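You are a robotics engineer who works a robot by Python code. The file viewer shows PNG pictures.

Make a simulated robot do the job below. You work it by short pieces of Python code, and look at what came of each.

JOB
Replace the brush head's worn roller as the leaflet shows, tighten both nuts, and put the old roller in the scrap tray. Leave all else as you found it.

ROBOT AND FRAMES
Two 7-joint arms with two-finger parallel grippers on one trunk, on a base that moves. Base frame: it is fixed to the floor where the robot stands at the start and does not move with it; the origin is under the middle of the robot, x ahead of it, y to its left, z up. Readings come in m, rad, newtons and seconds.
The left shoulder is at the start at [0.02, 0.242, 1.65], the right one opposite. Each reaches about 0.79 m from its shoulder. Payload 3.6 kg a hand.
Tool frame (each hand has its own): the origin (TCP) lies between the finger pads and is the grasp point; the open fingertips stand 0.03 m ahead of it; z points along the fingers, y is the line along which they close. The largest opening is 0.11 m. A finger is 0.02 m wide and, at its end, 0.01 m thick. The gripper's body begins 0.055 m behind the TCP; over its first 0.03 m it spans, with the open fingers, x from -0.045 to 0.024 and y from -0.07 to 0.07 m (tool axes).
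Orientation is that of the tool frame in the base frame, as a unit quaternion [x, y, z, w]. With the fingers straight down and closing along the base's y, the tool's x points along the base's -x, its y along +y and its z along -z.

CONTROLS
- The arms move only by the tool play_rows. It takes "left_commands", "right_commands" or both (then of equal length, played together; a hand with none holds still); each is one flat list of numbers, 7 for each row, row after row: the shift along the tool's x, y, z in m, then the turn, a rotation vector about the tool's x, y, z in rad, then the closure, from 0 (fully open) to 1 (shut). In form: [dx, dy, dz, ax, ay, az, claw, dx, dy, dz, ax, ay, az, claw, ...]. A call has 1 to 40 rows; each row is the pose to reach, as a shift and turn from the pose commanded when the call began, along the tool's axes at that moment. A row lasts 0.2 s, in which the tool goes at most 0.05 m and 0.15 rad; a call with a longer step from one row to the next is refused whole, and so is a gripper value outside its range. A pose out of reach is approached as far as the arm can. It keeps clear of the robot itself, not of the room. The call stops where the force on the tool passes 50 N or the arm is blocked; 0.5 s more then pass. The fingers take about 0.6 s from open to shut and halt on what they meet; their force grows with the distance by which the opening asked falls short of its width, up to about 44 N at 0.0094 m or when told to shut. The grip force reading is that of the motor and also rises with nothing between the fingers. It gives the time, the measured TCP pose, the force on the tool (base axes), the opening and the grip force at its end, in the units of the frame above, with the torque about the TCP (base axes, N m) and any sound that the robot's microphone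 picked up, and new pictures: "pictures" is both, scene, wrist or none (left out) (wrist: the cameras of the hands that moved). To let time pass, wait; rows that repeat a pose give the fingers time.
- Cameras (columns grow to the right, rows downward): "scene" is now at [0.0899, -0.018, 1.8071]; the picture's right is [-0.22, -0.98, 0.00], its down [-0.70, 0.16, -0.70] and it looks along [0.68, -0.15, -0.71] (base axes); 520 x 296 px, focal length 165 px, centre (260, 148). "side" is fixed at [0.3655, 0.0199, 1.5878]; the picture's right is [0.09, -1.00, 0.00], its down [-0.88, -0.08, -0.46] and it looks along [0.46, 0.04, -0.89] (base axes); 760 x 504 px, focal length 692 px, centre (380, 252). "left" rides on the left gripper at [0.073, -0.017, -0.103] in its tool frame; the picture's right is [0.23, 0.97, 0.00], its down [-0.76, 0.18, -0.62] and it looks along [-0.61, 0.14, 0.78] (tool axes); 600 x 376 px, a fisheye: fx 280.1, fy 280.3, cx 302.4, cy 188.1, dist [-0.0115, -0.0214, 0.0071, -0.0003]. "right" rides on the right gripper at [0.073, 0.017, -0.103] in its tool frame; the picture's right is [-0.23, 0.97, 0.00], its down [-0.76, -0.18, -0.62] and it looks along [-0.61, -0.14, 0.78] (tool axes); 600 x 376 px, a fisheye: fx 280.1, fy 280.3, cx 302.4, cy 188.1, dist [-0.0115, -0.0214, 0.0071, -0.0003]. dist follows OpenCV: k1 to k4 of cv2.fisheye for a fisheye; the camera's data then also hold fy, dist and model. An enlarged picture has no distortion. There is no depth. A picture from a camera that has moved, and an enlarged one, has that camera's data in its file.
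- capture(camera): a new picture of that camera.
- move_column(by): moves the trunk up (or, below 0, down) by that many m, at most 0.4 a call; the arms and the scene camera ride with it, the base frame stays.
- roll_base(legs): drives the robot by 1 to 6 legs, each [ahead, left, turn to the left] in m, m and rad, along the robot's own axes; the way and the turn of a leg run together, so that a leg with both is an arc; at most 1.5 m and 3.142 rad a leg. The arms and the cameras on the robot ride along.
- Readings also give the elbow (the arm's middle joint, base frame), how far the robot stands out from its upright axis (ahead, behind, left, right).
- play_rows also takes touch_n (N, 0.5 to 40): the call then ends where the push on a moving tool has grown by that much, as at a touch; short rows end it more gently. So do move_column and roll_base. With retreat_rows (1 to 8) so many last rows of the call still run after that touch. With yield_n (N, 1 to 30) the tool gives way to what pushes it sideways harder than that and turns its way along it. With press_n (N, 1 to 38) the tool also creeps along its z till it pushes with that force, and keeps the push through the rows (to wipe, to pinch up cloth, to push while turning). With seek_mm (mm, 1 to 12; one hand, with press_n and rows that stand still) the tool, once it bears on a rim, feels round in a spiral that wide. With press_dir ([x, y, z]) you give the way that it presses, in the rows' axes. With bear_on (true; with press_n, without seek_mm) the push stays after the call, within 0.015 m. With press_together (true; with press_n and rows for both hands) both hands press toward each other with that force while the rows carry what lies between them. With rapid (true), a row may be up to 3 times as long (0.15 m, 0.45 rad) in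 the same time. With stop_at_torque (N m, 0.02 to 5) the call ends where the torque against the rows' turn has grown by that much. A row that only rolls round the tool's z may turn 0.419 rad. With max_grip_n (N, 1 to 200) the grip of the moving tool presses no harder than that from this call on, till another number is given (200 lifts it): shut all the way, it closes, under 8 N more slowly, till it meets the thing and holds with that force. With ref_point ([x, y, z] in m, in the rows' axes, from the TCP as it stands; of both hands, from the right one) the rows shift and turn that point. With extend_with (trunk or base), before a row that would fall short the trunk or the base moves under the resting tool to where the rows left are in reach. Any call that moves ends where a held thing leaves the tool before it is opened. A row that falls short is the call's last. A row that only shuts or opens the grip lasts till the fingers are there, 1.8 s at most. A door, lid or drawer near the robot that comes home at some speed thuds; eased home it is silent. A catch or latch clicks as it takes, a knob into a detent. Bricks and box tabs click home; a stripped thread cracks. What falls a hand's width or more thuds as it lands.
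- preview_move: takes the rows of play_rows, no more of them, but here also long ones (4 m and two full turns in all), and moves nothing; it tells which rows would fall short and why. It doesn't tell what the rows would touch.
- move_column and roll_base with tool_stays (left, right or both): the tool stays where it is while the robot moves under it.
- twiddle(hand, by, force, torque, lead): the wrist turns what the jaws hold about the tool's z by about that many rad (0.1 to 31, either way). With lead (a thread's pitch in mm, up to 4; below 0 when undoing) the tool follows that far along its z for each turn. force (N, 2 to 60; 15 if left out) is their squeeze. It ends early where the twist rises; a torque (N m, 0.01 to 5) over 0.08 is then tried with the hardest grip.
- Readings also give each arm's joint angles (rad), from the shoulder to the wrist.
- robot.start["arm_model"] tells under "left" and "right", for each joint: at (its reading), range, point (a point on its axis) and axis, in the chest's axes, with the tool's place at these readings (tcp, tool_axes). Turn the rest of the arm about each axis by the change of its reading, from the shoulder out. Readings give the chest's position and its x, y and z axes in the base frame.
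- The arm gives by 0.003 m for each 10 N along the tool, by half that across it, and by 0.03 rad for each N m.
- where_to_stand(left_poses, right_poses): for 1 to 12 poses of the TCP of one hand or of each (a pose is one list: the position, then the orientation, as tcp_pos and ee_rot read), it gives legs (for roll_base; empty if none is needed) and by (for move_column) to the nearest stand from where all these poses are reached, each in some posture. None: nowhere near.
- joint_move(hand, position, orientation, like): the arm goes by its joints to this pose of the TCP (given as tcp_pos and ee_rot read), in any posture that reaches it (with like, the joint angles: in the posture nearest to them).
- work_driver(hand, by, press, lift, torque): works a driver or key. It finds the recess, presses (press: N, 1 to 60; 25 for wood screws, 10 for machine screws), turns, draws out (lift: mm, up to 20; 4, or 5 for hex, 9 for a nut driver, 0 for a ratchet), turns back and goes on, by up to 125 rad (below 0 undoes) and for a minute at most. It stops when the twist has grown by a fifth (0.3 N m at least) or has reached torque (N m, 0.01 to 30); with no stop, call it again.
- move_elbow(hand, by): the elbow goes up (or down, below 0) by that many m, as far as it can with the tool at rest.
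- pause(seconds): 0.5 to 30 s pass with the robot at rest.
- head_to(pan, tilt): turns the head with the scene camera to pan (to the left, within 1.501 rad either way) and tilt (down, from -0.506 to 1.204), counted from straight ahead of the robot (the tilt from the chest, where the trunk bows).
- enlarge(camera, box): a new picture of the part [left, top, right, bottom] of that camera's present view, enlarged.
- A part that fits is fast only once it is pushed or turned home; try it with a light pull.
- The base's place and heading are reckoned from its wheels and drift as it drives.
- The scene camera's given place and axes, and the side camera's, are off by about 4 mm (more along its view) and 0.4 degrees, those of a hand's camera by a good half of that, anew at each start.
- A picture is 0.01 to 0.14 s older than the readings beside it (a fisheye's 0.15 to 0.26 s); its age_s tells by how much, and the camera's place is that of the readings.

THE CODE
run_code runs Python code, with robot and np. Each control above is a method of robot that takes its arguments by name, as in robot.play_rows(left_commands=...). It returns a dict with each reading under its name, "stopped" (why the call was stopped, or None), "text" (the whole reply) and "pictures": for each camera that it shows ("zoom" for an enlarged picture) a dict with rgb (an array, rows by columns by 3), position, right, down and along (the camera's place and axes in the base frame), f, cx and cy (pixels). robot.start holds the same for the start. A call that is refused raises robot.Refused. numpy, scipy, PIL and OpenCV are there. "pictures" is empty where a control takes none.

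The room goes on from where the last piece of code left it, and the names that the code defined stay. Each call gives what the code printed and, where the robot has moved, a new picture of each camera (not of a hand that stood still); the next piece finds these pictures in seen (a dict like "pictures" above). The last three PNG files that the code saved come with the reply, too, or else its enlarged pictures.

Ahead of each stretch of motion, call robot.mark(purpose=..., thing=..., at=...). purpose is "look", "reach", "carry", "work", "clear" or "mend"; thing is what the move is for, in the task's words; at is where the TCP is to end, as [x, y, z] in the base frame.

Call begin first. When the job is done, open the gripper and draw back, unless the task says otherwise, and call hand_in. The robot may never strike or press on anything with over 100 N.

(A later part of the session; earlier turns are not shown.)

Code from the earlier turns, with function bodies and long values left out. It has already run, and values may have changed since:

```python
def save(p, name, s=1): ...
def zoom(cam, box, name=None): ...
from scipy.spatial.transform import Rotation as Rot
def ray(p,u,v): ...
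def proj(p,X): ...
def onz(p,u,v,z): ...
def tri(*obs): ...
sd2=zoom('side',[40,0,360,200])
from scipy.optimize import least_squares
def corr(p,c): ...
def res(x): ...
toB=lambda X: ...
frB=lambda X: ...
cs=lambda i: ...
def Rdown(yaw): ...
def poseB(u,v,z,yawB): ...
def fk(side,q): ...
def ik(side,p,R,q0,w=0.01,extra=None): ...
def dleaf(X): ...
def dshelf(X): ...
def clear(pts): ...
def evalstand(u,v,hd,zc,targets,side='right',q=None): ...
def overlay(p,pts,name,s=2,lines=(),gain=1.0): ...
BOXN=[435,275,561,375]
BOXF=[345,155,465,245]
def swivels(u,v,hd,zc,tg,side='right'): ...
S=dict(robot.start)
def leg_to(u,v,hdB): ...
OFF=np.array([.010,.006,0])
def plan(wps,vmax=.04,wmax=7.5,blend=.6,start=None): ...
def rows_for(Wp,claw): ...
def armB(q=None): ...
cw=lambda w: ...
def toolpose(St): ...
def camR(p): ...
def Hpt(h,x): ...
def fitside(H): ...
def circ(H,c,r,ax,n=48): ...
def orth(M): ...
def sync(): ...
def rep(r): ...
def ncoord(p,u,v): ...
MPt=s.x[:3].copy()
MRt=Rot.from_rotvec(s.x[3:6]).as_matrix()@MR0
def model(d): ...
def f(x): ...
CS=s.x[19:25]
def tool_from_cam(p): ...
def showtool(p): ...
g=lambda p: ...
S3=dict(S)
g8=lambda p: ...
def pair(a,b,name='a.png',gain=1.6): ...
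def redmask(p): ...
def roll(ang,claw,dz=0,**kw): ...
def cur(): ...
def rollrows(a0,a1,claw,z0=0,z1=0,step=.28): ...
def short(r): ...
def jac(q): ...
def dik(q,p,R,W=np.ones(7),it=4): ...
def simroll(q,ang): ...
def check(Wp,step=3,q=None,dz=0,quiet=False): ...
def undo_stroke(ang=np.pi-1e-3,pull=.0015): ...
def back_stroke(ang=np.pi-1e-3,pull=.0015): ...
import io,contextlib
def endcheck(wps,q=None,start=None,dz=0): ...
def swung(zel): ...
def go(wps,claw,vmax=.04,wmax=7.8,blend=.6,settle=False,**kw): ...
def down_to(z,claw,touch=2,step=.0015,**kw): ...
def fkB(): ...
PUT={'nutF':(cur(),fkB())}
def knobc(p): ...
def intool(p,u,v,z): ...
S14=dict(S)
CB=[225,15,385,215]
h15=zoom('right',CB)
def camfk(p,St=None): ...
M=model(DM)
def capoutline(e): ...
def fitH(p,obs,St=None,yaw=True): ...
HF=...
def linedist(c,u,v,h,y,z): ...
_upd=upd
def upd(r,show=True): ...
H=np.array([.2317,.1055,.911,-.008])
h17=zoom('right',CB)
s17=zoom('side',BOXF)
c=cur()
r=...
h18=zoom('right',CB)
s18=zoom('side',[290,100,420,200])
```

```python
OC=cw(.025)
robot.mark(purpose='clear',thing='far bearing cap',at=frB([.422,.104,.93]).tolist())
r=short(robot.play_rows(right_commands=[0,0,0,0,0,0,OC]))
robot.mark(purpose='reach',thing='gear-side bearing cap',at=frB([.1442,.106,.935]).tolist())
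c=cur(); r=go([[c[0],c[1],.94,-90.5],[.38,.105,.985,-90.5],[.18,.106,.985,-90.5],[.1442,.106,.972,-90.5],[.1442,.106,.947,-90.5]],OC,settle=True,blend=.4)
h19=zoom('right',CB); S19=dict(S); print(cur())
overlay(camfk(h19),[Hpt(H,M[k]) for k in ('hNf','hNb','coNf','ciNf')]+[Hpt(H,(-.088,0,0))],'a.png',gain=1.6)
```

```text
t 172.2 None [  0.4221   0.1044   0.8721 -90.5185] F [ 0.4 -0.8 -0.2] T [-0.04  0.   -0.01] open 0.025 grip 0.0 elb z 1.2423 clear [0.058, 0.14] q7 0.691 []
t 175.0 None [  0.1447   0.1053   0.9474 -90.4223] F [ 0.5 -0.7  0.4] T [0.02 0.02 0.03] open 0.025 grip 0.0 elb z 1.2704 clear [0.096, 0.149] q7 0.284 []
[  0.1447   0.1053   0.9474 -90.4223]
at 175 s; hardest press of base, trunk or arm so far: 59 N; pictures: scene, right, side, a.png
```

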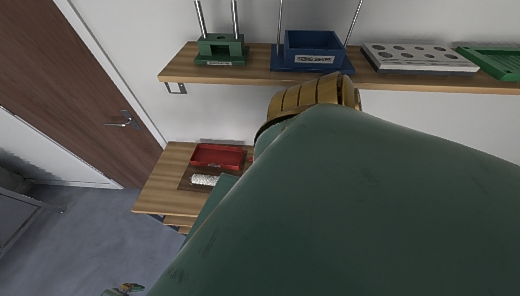

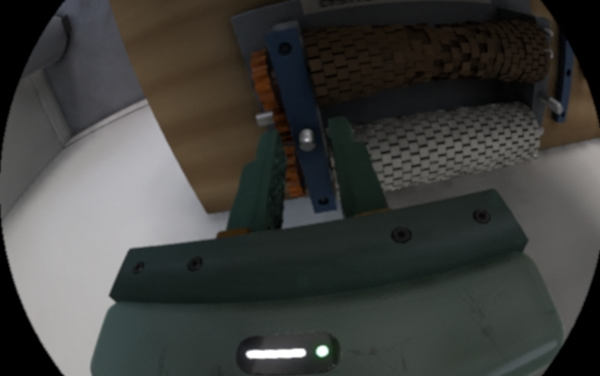

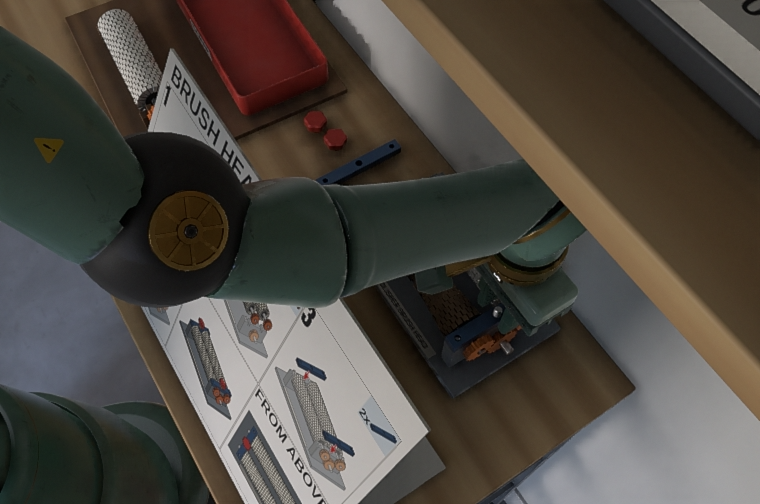

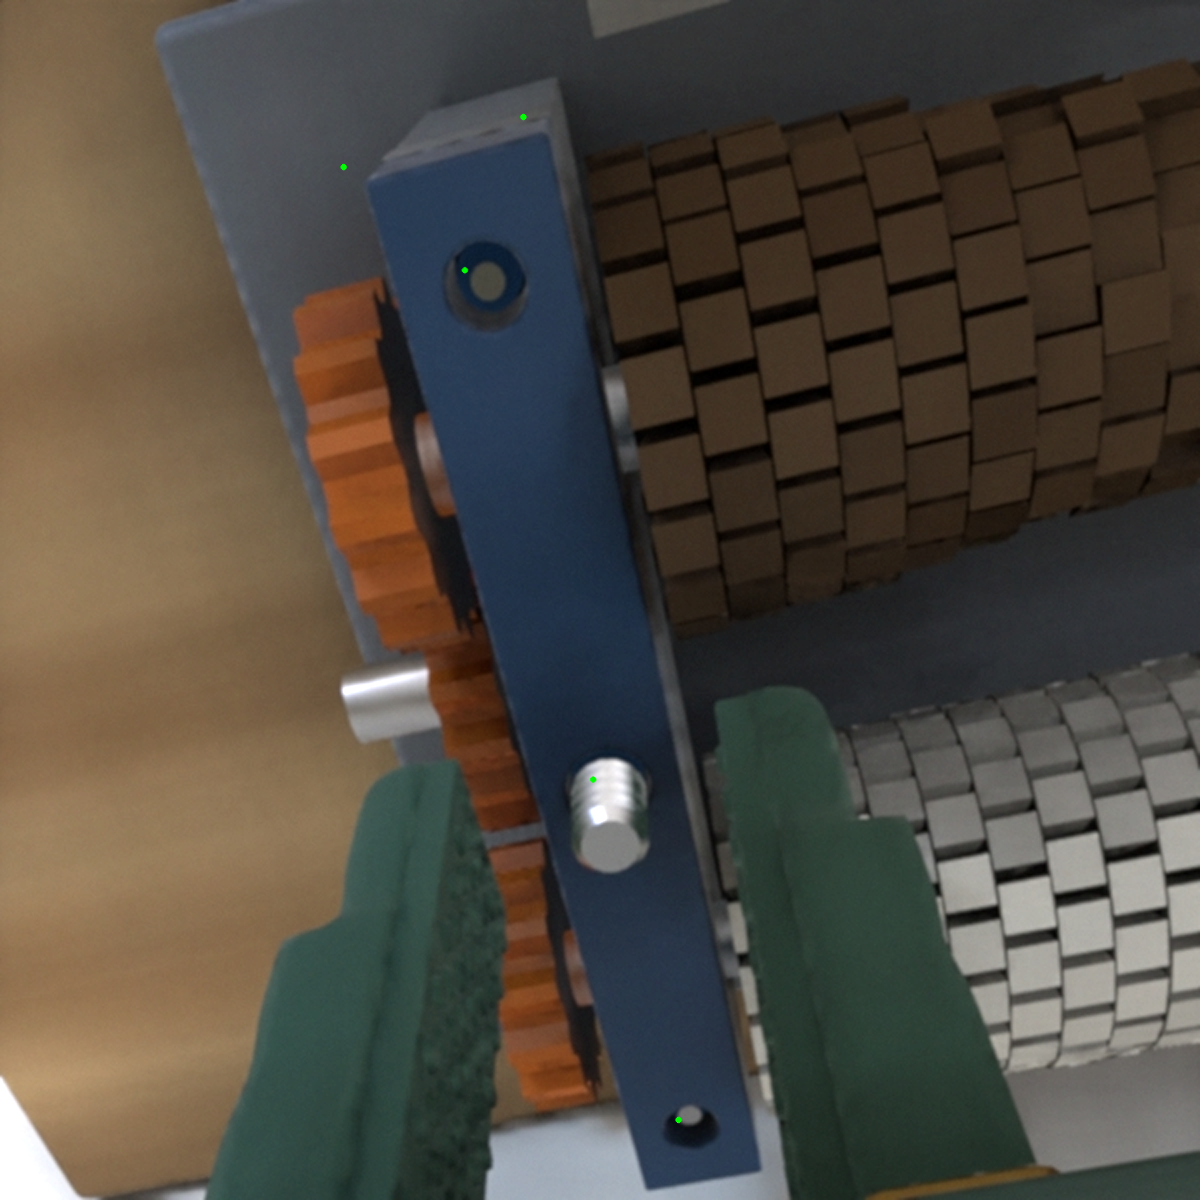

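```python
HN=fitH(h19,[('hNf',486,286),('hNb',691,1126),((-.088,0,0),609,790),('ciNf',549,133),('coNf',367,181),('coNb',646,1190),('ciNb',760,1169)])
st=toB(Hpt(HN,(-.088,0,0))); print('near stud',st)
r=go([[st[0],st[1],.943,-90.6],[st[0],st[1],st[2]+.0235,-90.6]],OC,vmax=.005,touch_n=3)
if not r['stopped']:
    r=short(robot.play_rows(right_commands=[0,0,0,0,0,0,1],max_grip_n=25)); PUT['capN0']=cur()
    h20=zoom('right',CB); S20=dict(S)
    robot.mark(purpose='carry',thing='gear-side bearing cap',at=frB([.385,.104,.872]).tolist())
    c=cur(); r=go([[c[0],c[1],c[2]+.022,c[3]]],1,vmax=.005,touch_n=8)
    if not r['stopped'] and S['right_opening']>.014:
        c=cur(); r=go([[c[0],c[1],.99,c[3]],[.365,.104,.99,-90.5],[.385,.104,.95,-90.5],[.385,.104,.877,-90.5]],1,vmax=.035,blend=.3)
        if not r['stopped']: r=down_to(.869,1)
        PUT['capN']=cur()
h21=zoom('right',CB); s21=zoom('side',[300,110,430,210]); pair(h21,s21)
```

```text
H [ 0.2331  0.1037  0.9111 -0.0113] [ 0.6 -0.7 -0.3  0.6  0.  -0.3 -0.9  0.1  0.4  0.5  0.2 -0.6  0.   0.6
 -0.3]
near stud [0.1451 0.1047 0.9111]
t 176.4 None [  0.145    0.1049   0.9349 -90.4956] F [ 0.1  0.2 -0.5] T [-0.02 -0.02  0.  ] open 0.025 grip 0.0 elb z 1.2718 clear [0.092, 0.143] q7 0.229 []
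t 177.4 None [  0.1446   0.1062   0.9348 -90.8464] F [ 0.4 -0.8  0.1] T [-0.01 -0.02  0.02] open 0.0152 grip 25.6 elb z 1.2694 clear [0.09, 0.146] q7 0.241 []
t 179.3 None [  0.1444   0.1054   0.9567 -90.8063] F [0.6 0.1 0.4] T [-0.03  0.01 -0.03] open 0.0151 grip 26.0 elb z 1.2691 clear [0.1, 0.152] q7 0.332 []
t 182.2 None [  0.3843   0.1038   0.8781 -90.4719] F [-0.6  0.6 -0.4] T [ 0.01  0.   -0.02] open 0.0151 grip 25.6 elb z 1.2317 clear [0.056, 0.147] q7 0.667 []
t 183.9 stopped in row 6 (right hand): the force on the tool changed by as much as was asked; the commanded pose now lies on the row's line, as far along as the tool got [  0.3859   0.1028   0.8733 -90.3959] F [-0.1 -0.2 -0.8] T [ 0.02 -0.02  0.  ] open 0.0151 grip 25.6 elb z 1.2342 clear [0.057, 0.143] q7 0.637 []
at 184 s; hardest press of base, trunk or arm so far: 59 N; pictures: scene, right, side, a.png
```

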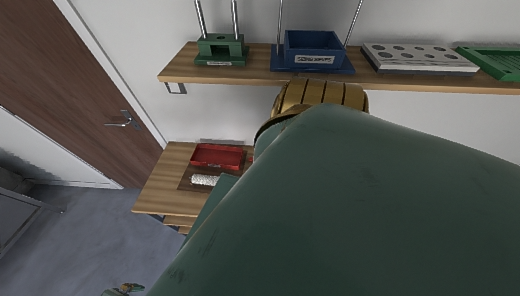

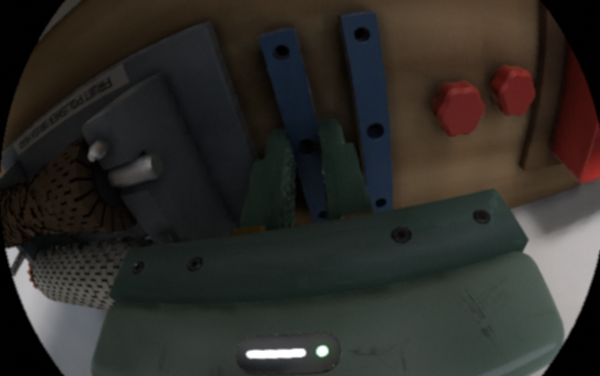

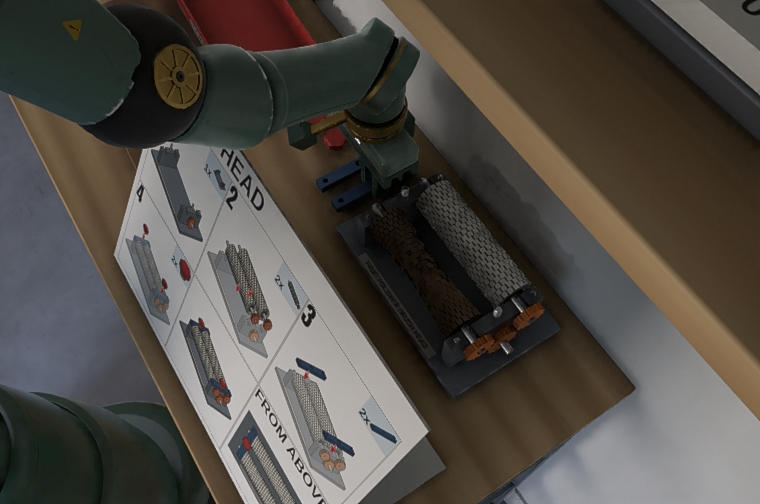

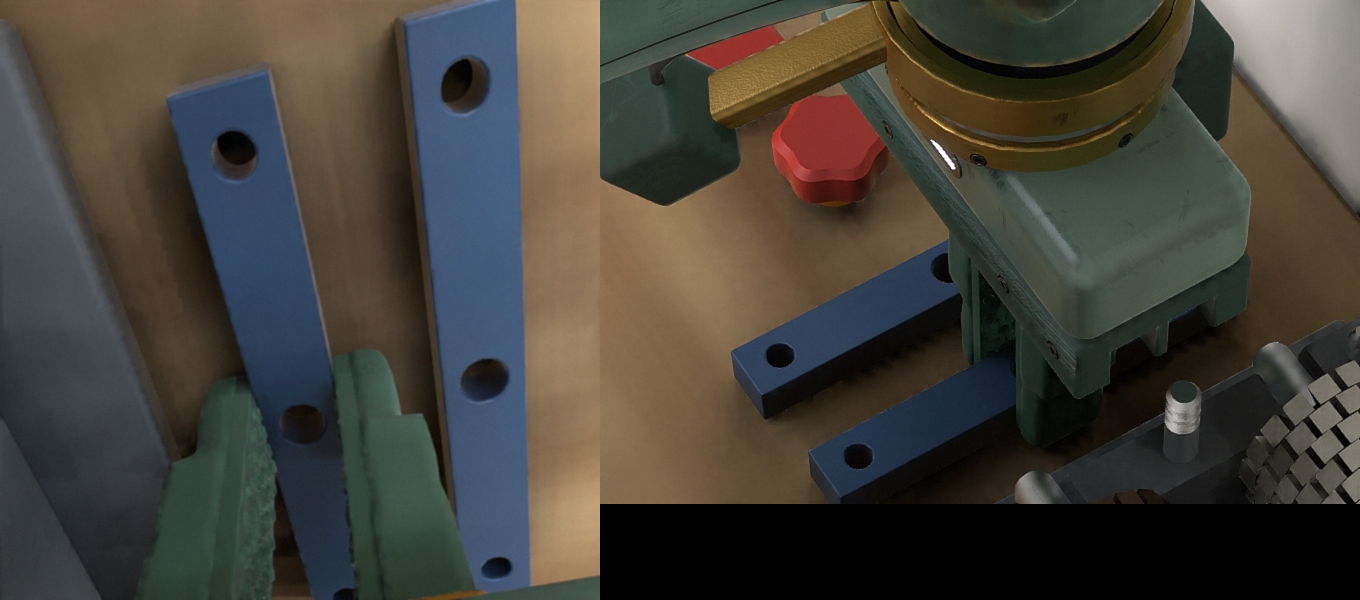

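```python
def onx(p,u,v,x):
    d=MRt@np.array([(u-p['cx'])/p['f'],(v-p['cy'])/p['f'],1]); return MPt+d*(x-MPt[0])/d[0]
for u,v in [(727,703),(790,685),(825,697),(852,745),(866,812),(920,815),(960,945),(1052,1158)]: print(onx(h15,u/2,v/2,.0096)-[0,.0275/2,0])
sd5=zoom('side',BOXN); sd6=zoom('side',BOXF); overlay(sd5,[],'a.png',gain=1.8)
```

```text
[0.0096 0.0008 0.0293]
[0.0096 0.0071 0.0303]
[0.0096 0.01   0.0261]
[0.0096 0.011  0.0155]
[0.0096 0.0104 0.0035]
[0.0096 0.0145 0.0013]
[ 0.0096  0.0139 -0.0174]
[ 0.0096  0.0146 -0.04  ]
at 184 s; hardest press of base, trunk or arm so far: 59 N; pictures: a.png
```

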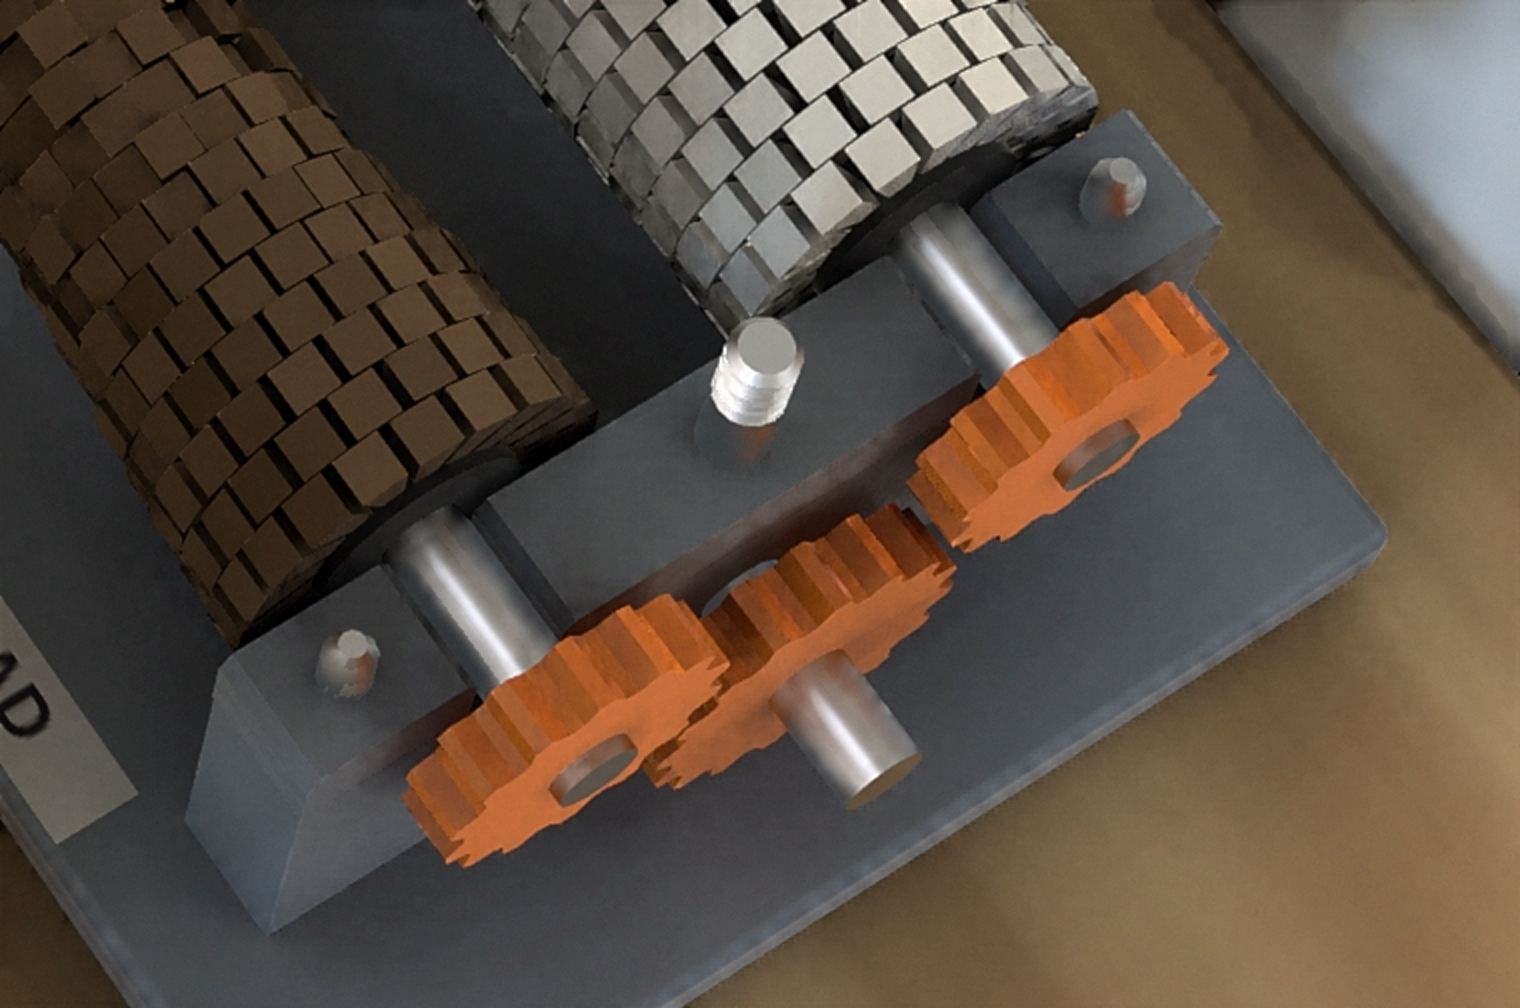

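```python
H=np.array([.2323,.1049,.911,-.010]); OR=cw(.054)
robot.mark(purpose='clear',thing='gear-side bearing cap',at=frB([.385,.104,.93]).tolist())
r=short(robot.play_rows(right_commands=[0,0,0,0,0,0,cw(.023)]))
robot.mark(purpose='reach',thing='worn roller',at=frB([.225,.1375,.9155]).tolist())
c=cur(); wps=[[c[0],c[1],.945,-90.5],[.35,.112,.99,-70],[.235,.135,.985,-10],[.225,.1375,.945,-.6]]
n=len(plan(wps,blend=.4))+1; cl=np.interp(np.arange(n),[0,3,n-5,n],[cw(.023),cw(.023),OR,OR])
r=go(wps,cl,settle=True,blend=.4)
RBX=[170,0,440,230]
h22=zoom('right',RBX); S22=dict(S)
def blockout(e): return [Hpt(H,np.array(M[k])*[1,1,0]+[0,0,-.011]) for k in ('bo'+e+'f','bi'+e+'f','bi'+e+'b','bo'+e+'b','bo'+e+'f')]
overlay(camfk(h22),[Hpt(H,(-.088,y,z)) for y,z in ((.05,-.002),(-.05,-.002),(0,.012))],'a.png',gain=1.6,lines=[blockout('N'),circ(H,(-.077,.0325,-.0155),.023,0),circ(H,(-.03,-.0325,-.0155),.023,0)])
```

```text
t 184.5 None [  0.3865   0.1035   0.8734 -90.4724] F [ 0.5 -0.2 -0.3] T [-0.01 -0.02  0.  ] open 0.023 grip 0.1 elb z 1.2342 clear [0.057, 0.144] q7 0.641 []
t 188.2 None [ 0.2248  0.1387  0.9448 -0.427 ] F [-0.2 -0.2  0.2] T [ 0.02  0.02 -0.02] open 0.0539 grip 0.0 elb z 1.2763 clear [0.086, 0.168] q7 -0.873 []
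at 188 s; hardest press of base, trunk or arm so far: 59 N; pictures: scene, right, side, a.png
```

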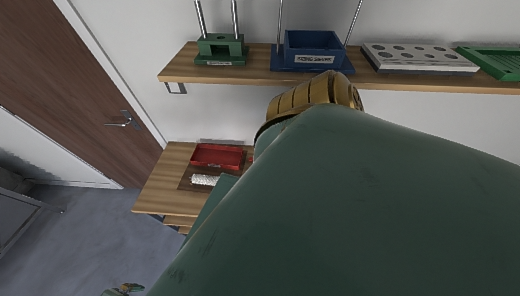

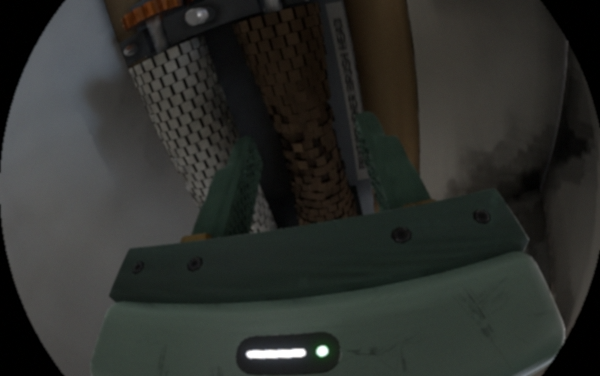

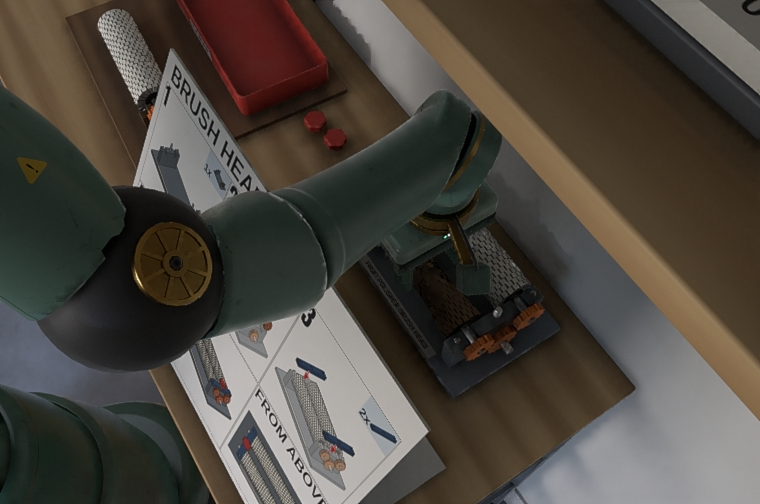

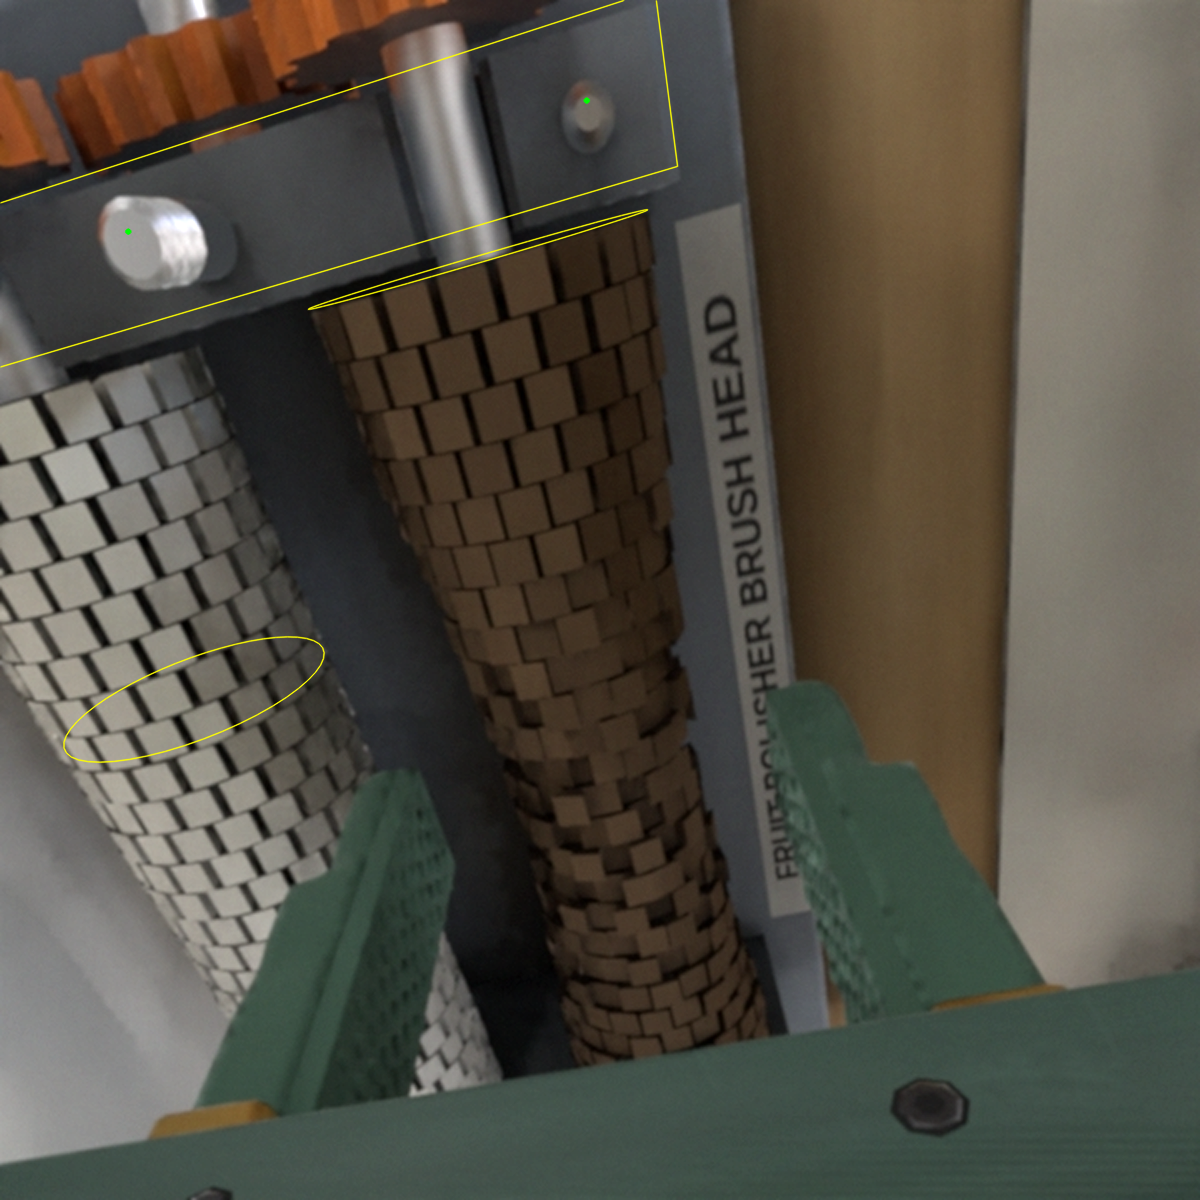

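```python
r=go([[.2255,.138,.9155,-.6]],OR,vmax=.005,touch_n=4)
if not r['stopped']:
    r=short(robot.play_rows(right_commands=[0,0,0,0,0,0,1],max_grip_n=35)); PUT['roll0']=cur()
    h23=zoom('right',RBX); S23=dict(S); GB=[190,0,380,60]; h23g=zoom('right',GB)
    robot.mark(purpose='carry',thing='worn roller',at=frB([.69,.127,.891]).tolist())
    c=cur(); r=go([[c[0],c[1],c[2]+.018,c[3]]],1,vmax=.005,touch_n=10)
h24=zoom('right',RBX); s24=zoom('side',BOXN); pair(h24,s24)
c=cur(); WT=[[c[0],c[1],1.01,c[3]],[.60,.13,1.015,-4],[.69,.127,1.005,-4]]
q=endcheck(WT); pts=armB(q)+[0,0,-.108]; print(pts[3],clear(pts-OFF))
for n,(p,u,v,z) in {'nf':(sd2,950,468,.884),'nb':(sd2,1370,290,.884),'f-edge':(sd2,664,0,.884),'b-edge':(sd2,1172,0,.884)}.items(): print(n,toB(onz(corr(p,CS),u/2,v/2,z)))
```

```text
t 190.2 None [ 0.2245  0.1371  0.9159 -0.5594] F [-0.3  0.5  1. ] T [0.   0.02 0.  ] open 0.0539 grip 0.0 elb z 1.2656 clear [0.069, 0.165] q7 -0.967 []
t 190.8 None [ 0.2246  0.1377  0.916  -0.5064] F [-0.2  0.2  1. ] T [-0.01 -0.02  0.01] open 0.0469 grip 34.9 elb z 1.2656 clear [0.069, 0.164] q7 -0.965 []
t 192.3 None [ 0.2243  0.1378  0.9335 -0.6232] F [-0.2 -0.5 -2.6] T [0.01 0.01 0.  ] open 0.0467 grip 35.2 elb z 1.2727 clear [0.08, 0.165] q7 -0.904 []
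[ 0.69   0.127  1.005 -4.   ] [ 0.56  0.53 -0.04  0.72  0.96 -1.61 -0.09] [0.477 0.302 1.284] [0.15, 0.106] 0.583 min clear [0.088 0.106] max reach 0.583 
[0.4775 0.3022 1.1761] (np.float64(0.058), np.float64(0.178))
nf [0.5714 0.191  0.884 ]
nb [0.5649 0.0619 0.884 ]
f-edge [0.7763 0.1809 0.884 ]
b-edge [0.6949 0.0535 0.884 ]
at 192 s; hardest press of base, trunk or arm so far: 59 N; pictures: scene, right, side, a.png
```

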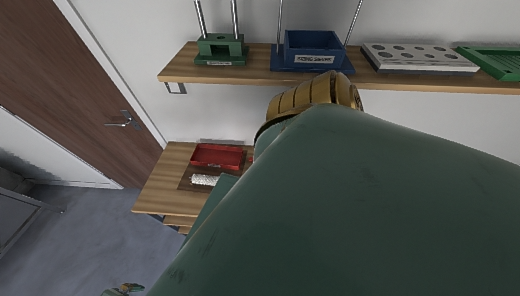

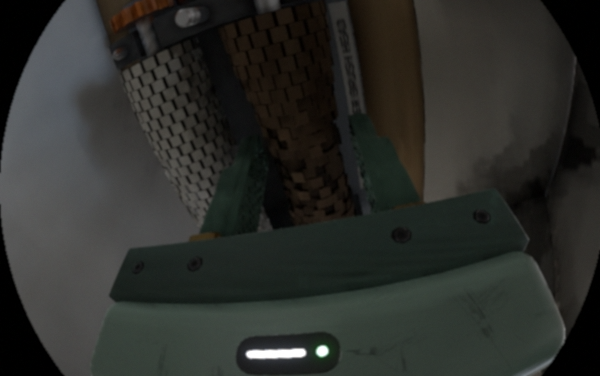

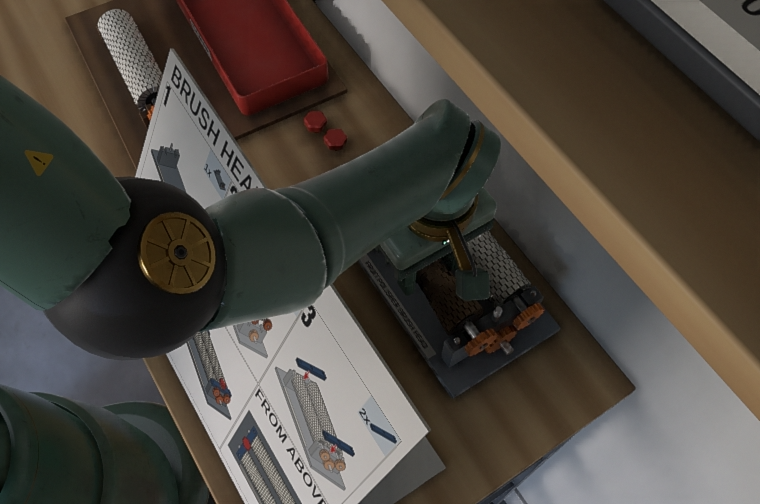

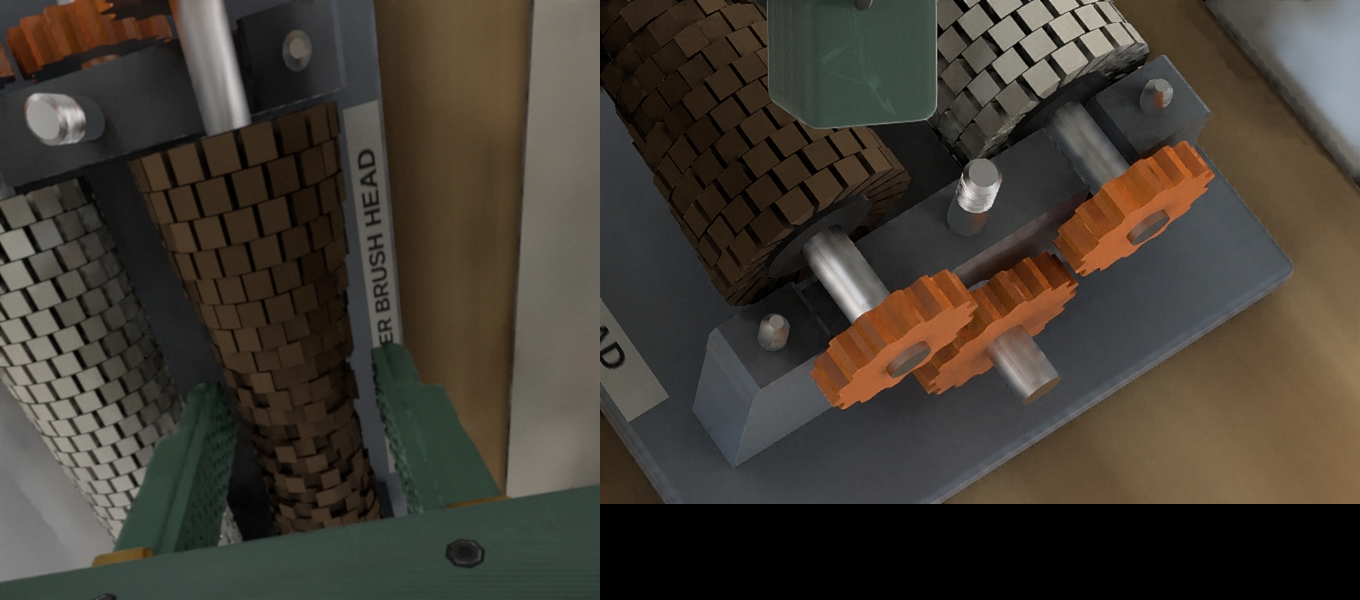

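```python
def gapleaf(pts):
    pts=pts-[.007,.004,0]; d=(pts[5]-pts[4])/np.linalg.norm(pts[5]-pts[4]); ua=(pts[2]-pts[1])/np.linalg.norm(pts[2]-pts[1])
    g=[dleaf(pts[3])-.055]+[dleaf(pts[3]+(pts[4]-pts[3])*t)-(.055-.017*t) for t in np.linspace(0,1,8)]+[dleaf(pts[4]+d*t)-.035 for t in np.linspace(0,.19,20)]+[dleaf(pts[1]+ua*t)-.05 for t in np.linspace(0,.28,20)]
    return round(min(g),3)
c=cur()
for tu,tv in ((.69,.127),(.685,.132)):
    for dz in (-.075,-.085,-.095,-.108):
        b=io.StringIO()
        with contextlib.redirect_stdout(b):
            q=check(plan([[c[0],c[1],1.01,c[3]],[.60,.13,1.015,-4],[tu,tv,.891-dz,-4]]),quiet=True)
        pts=armB(q); print(tu,tv,dz,'q4',round(q[3],2),'shelf',clear(pts-OFF)[1],'elbow',pts[3]+[0,0,dz],'gap',gapleaf(pts+[0,0,dz]),round(np.linalg.norm(pts[5]-pts[1]),3))
```

```text
0.69 0.127 -0.075 q4 0.19 shelf 0.084 elbow [0.5309 0.3047 1.2466] gap 0.084 0.603
0.69 0.127 -0.085 q4 0.44 shelf 0.099 elbow [0.5041 0.3047 1.2138] gap 0.051 0.598
0.69 0.127 -0.095 q4 0.56 shelf 0.102 elbow [0.492  0.304  1.1961] gap 0.034 0.593
0.69 0.127 -0.108 q4 0.67 shelf 0.105 elbow [0.4814 0.3028 1.1777] gap 0.016 0.586
0.685 0.132 -0.075 q4 0.45 shelf 0.103 elbow [0.5005 0.3075 1.2186] gap 0.052 0.598
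0.685 0.132 -0.085 q4 0.57 shelf 0.107 elbow [0.4881 0.3069 1.201 ] gap 0.035 0.592
0.685 0.132 -0.095 q4 0.66 shelf 0.109 elbow [0.4792 0.3061 1.1866] gap 0.021 0.587
0.685 0.132 -0.108 q4 0.75 shelf 0.111 elbow [0.4705 0.3047 1.17  ] gap 0.005 0.58
at 192 s; hardest press of base, trunk or arm so far: 59 N; pictures: none, as the robot has not moved
```

```python
c=cur(); r=go([[c[0],c[1],1.005,c[3]],[.62,.129,1.005,-3.5],[.69,.127,.99,-3.5]],1,vmax=.035,blend=.4)
h25=zoom('right',[120,0,480,240]); s25=zoom('side',[140,0,360,140]); pair(h25,s25)
sd7=zoom('side',BOXN); sd8=zoom('side',BOXF); save(np.clip(np.hstack([sd7['rgb'],sd8['rgb']])*2.0,0,255).astype(np.uint8),'b.png')
```

```text
t 196.3 None [ 0.6927  0.1251  0.9934 -3.2875] F [ 0.6 -0.9 -2.1] T [-0.    0.03  0.01] open 0.0467 grip 34.6 elb z 1.2906 clear [0.154, 0.103] q7 -0.175 []
at 196 s; hardest press of base, trunk or arm so far: 59 N; pictures: scene, right, side, a.png, b.png
```

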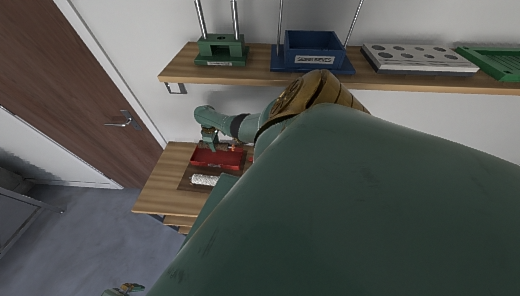

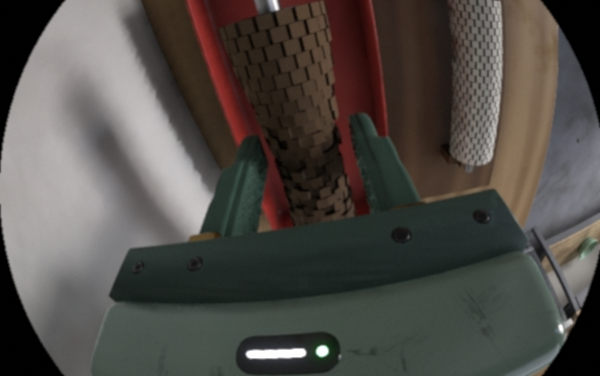

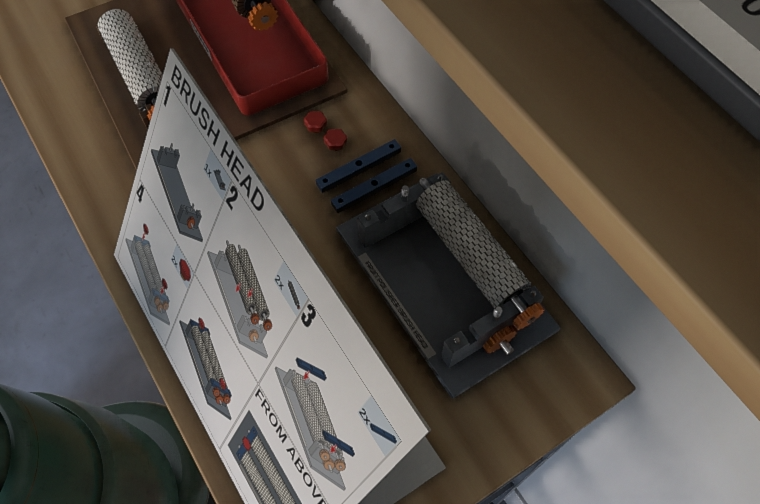

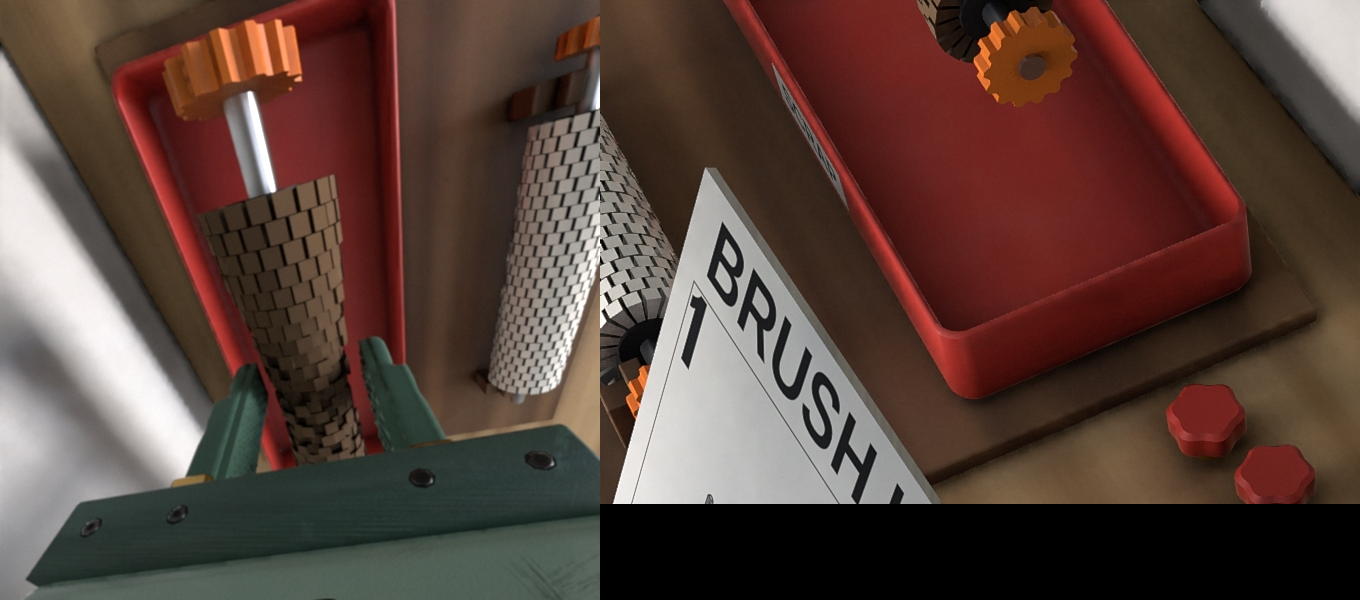

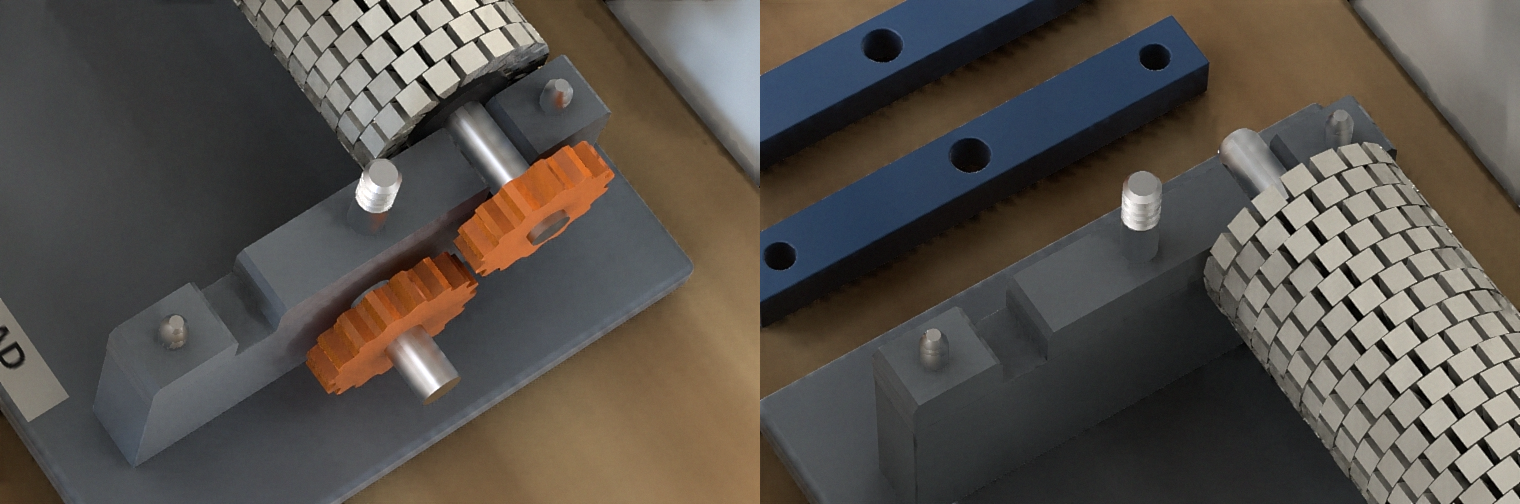

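```python
h26=zoom('right',[400,0,560,190]); S26=dict(S); print(S['chest position'],gapleaf(armB()+[0,0,-.09]))
r=short(robot.move_column(by=-0.090)); print(S['chest position'],gapleaf(armB()),S['right_joint angles'])
if not r['stopped']: r=down_to(.884,1,touch=3,step=.002)
print(S['chest position'],gapleaf(armB()),S['right_joint angles'])
h27=zoom('right',[120,0,480,240]); s27=zoom('side',[140,0,360,140]); pair(h27,s27)
overlay(h26,[],'b.png',gain=1.2)
```

```text
[0.4713, 0.5858, 1.4997] 0.037
t 198.0 None [ 0.6904  0.1245  0.9028 -3.7739] F [-0.4  0.3 -1.9] T [0.   0.02 0.  ] open 0.0467 grip 34.4 elb z 1.1894 clear [0.072, 0.17] q7 -0.171 []
[0.4761, 0.5865, 1.4091] 0.029 [0.569, 0.478, 0.103, 0.677, 0.82, -1.578, -0.171]
t 199.6 stopped in row 6 (right hand): the force on the tool changed by as much as was asked; the commanded pose now lies on the row's line, as far along as the tool got [ 0.6912  0.125   0.8969 -3.7553] F [ 0.3 -0.5 -0.8] T [-0.03  0.12 -0.01] open 0.0467 grip 34.9 elb z 1.1917 clear [0.076, 0.169] q7 -0.195 []
[0.4762, 0.5866, 1.409] 0.033 [0.59, 0.476, 0.091, 0.625, 0.806, -1.538, -0.195]
at 200 s; hardest press of base, trunk or arm so far: 59 N; pictures: scene, right, left, side, a.png, b.png
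```

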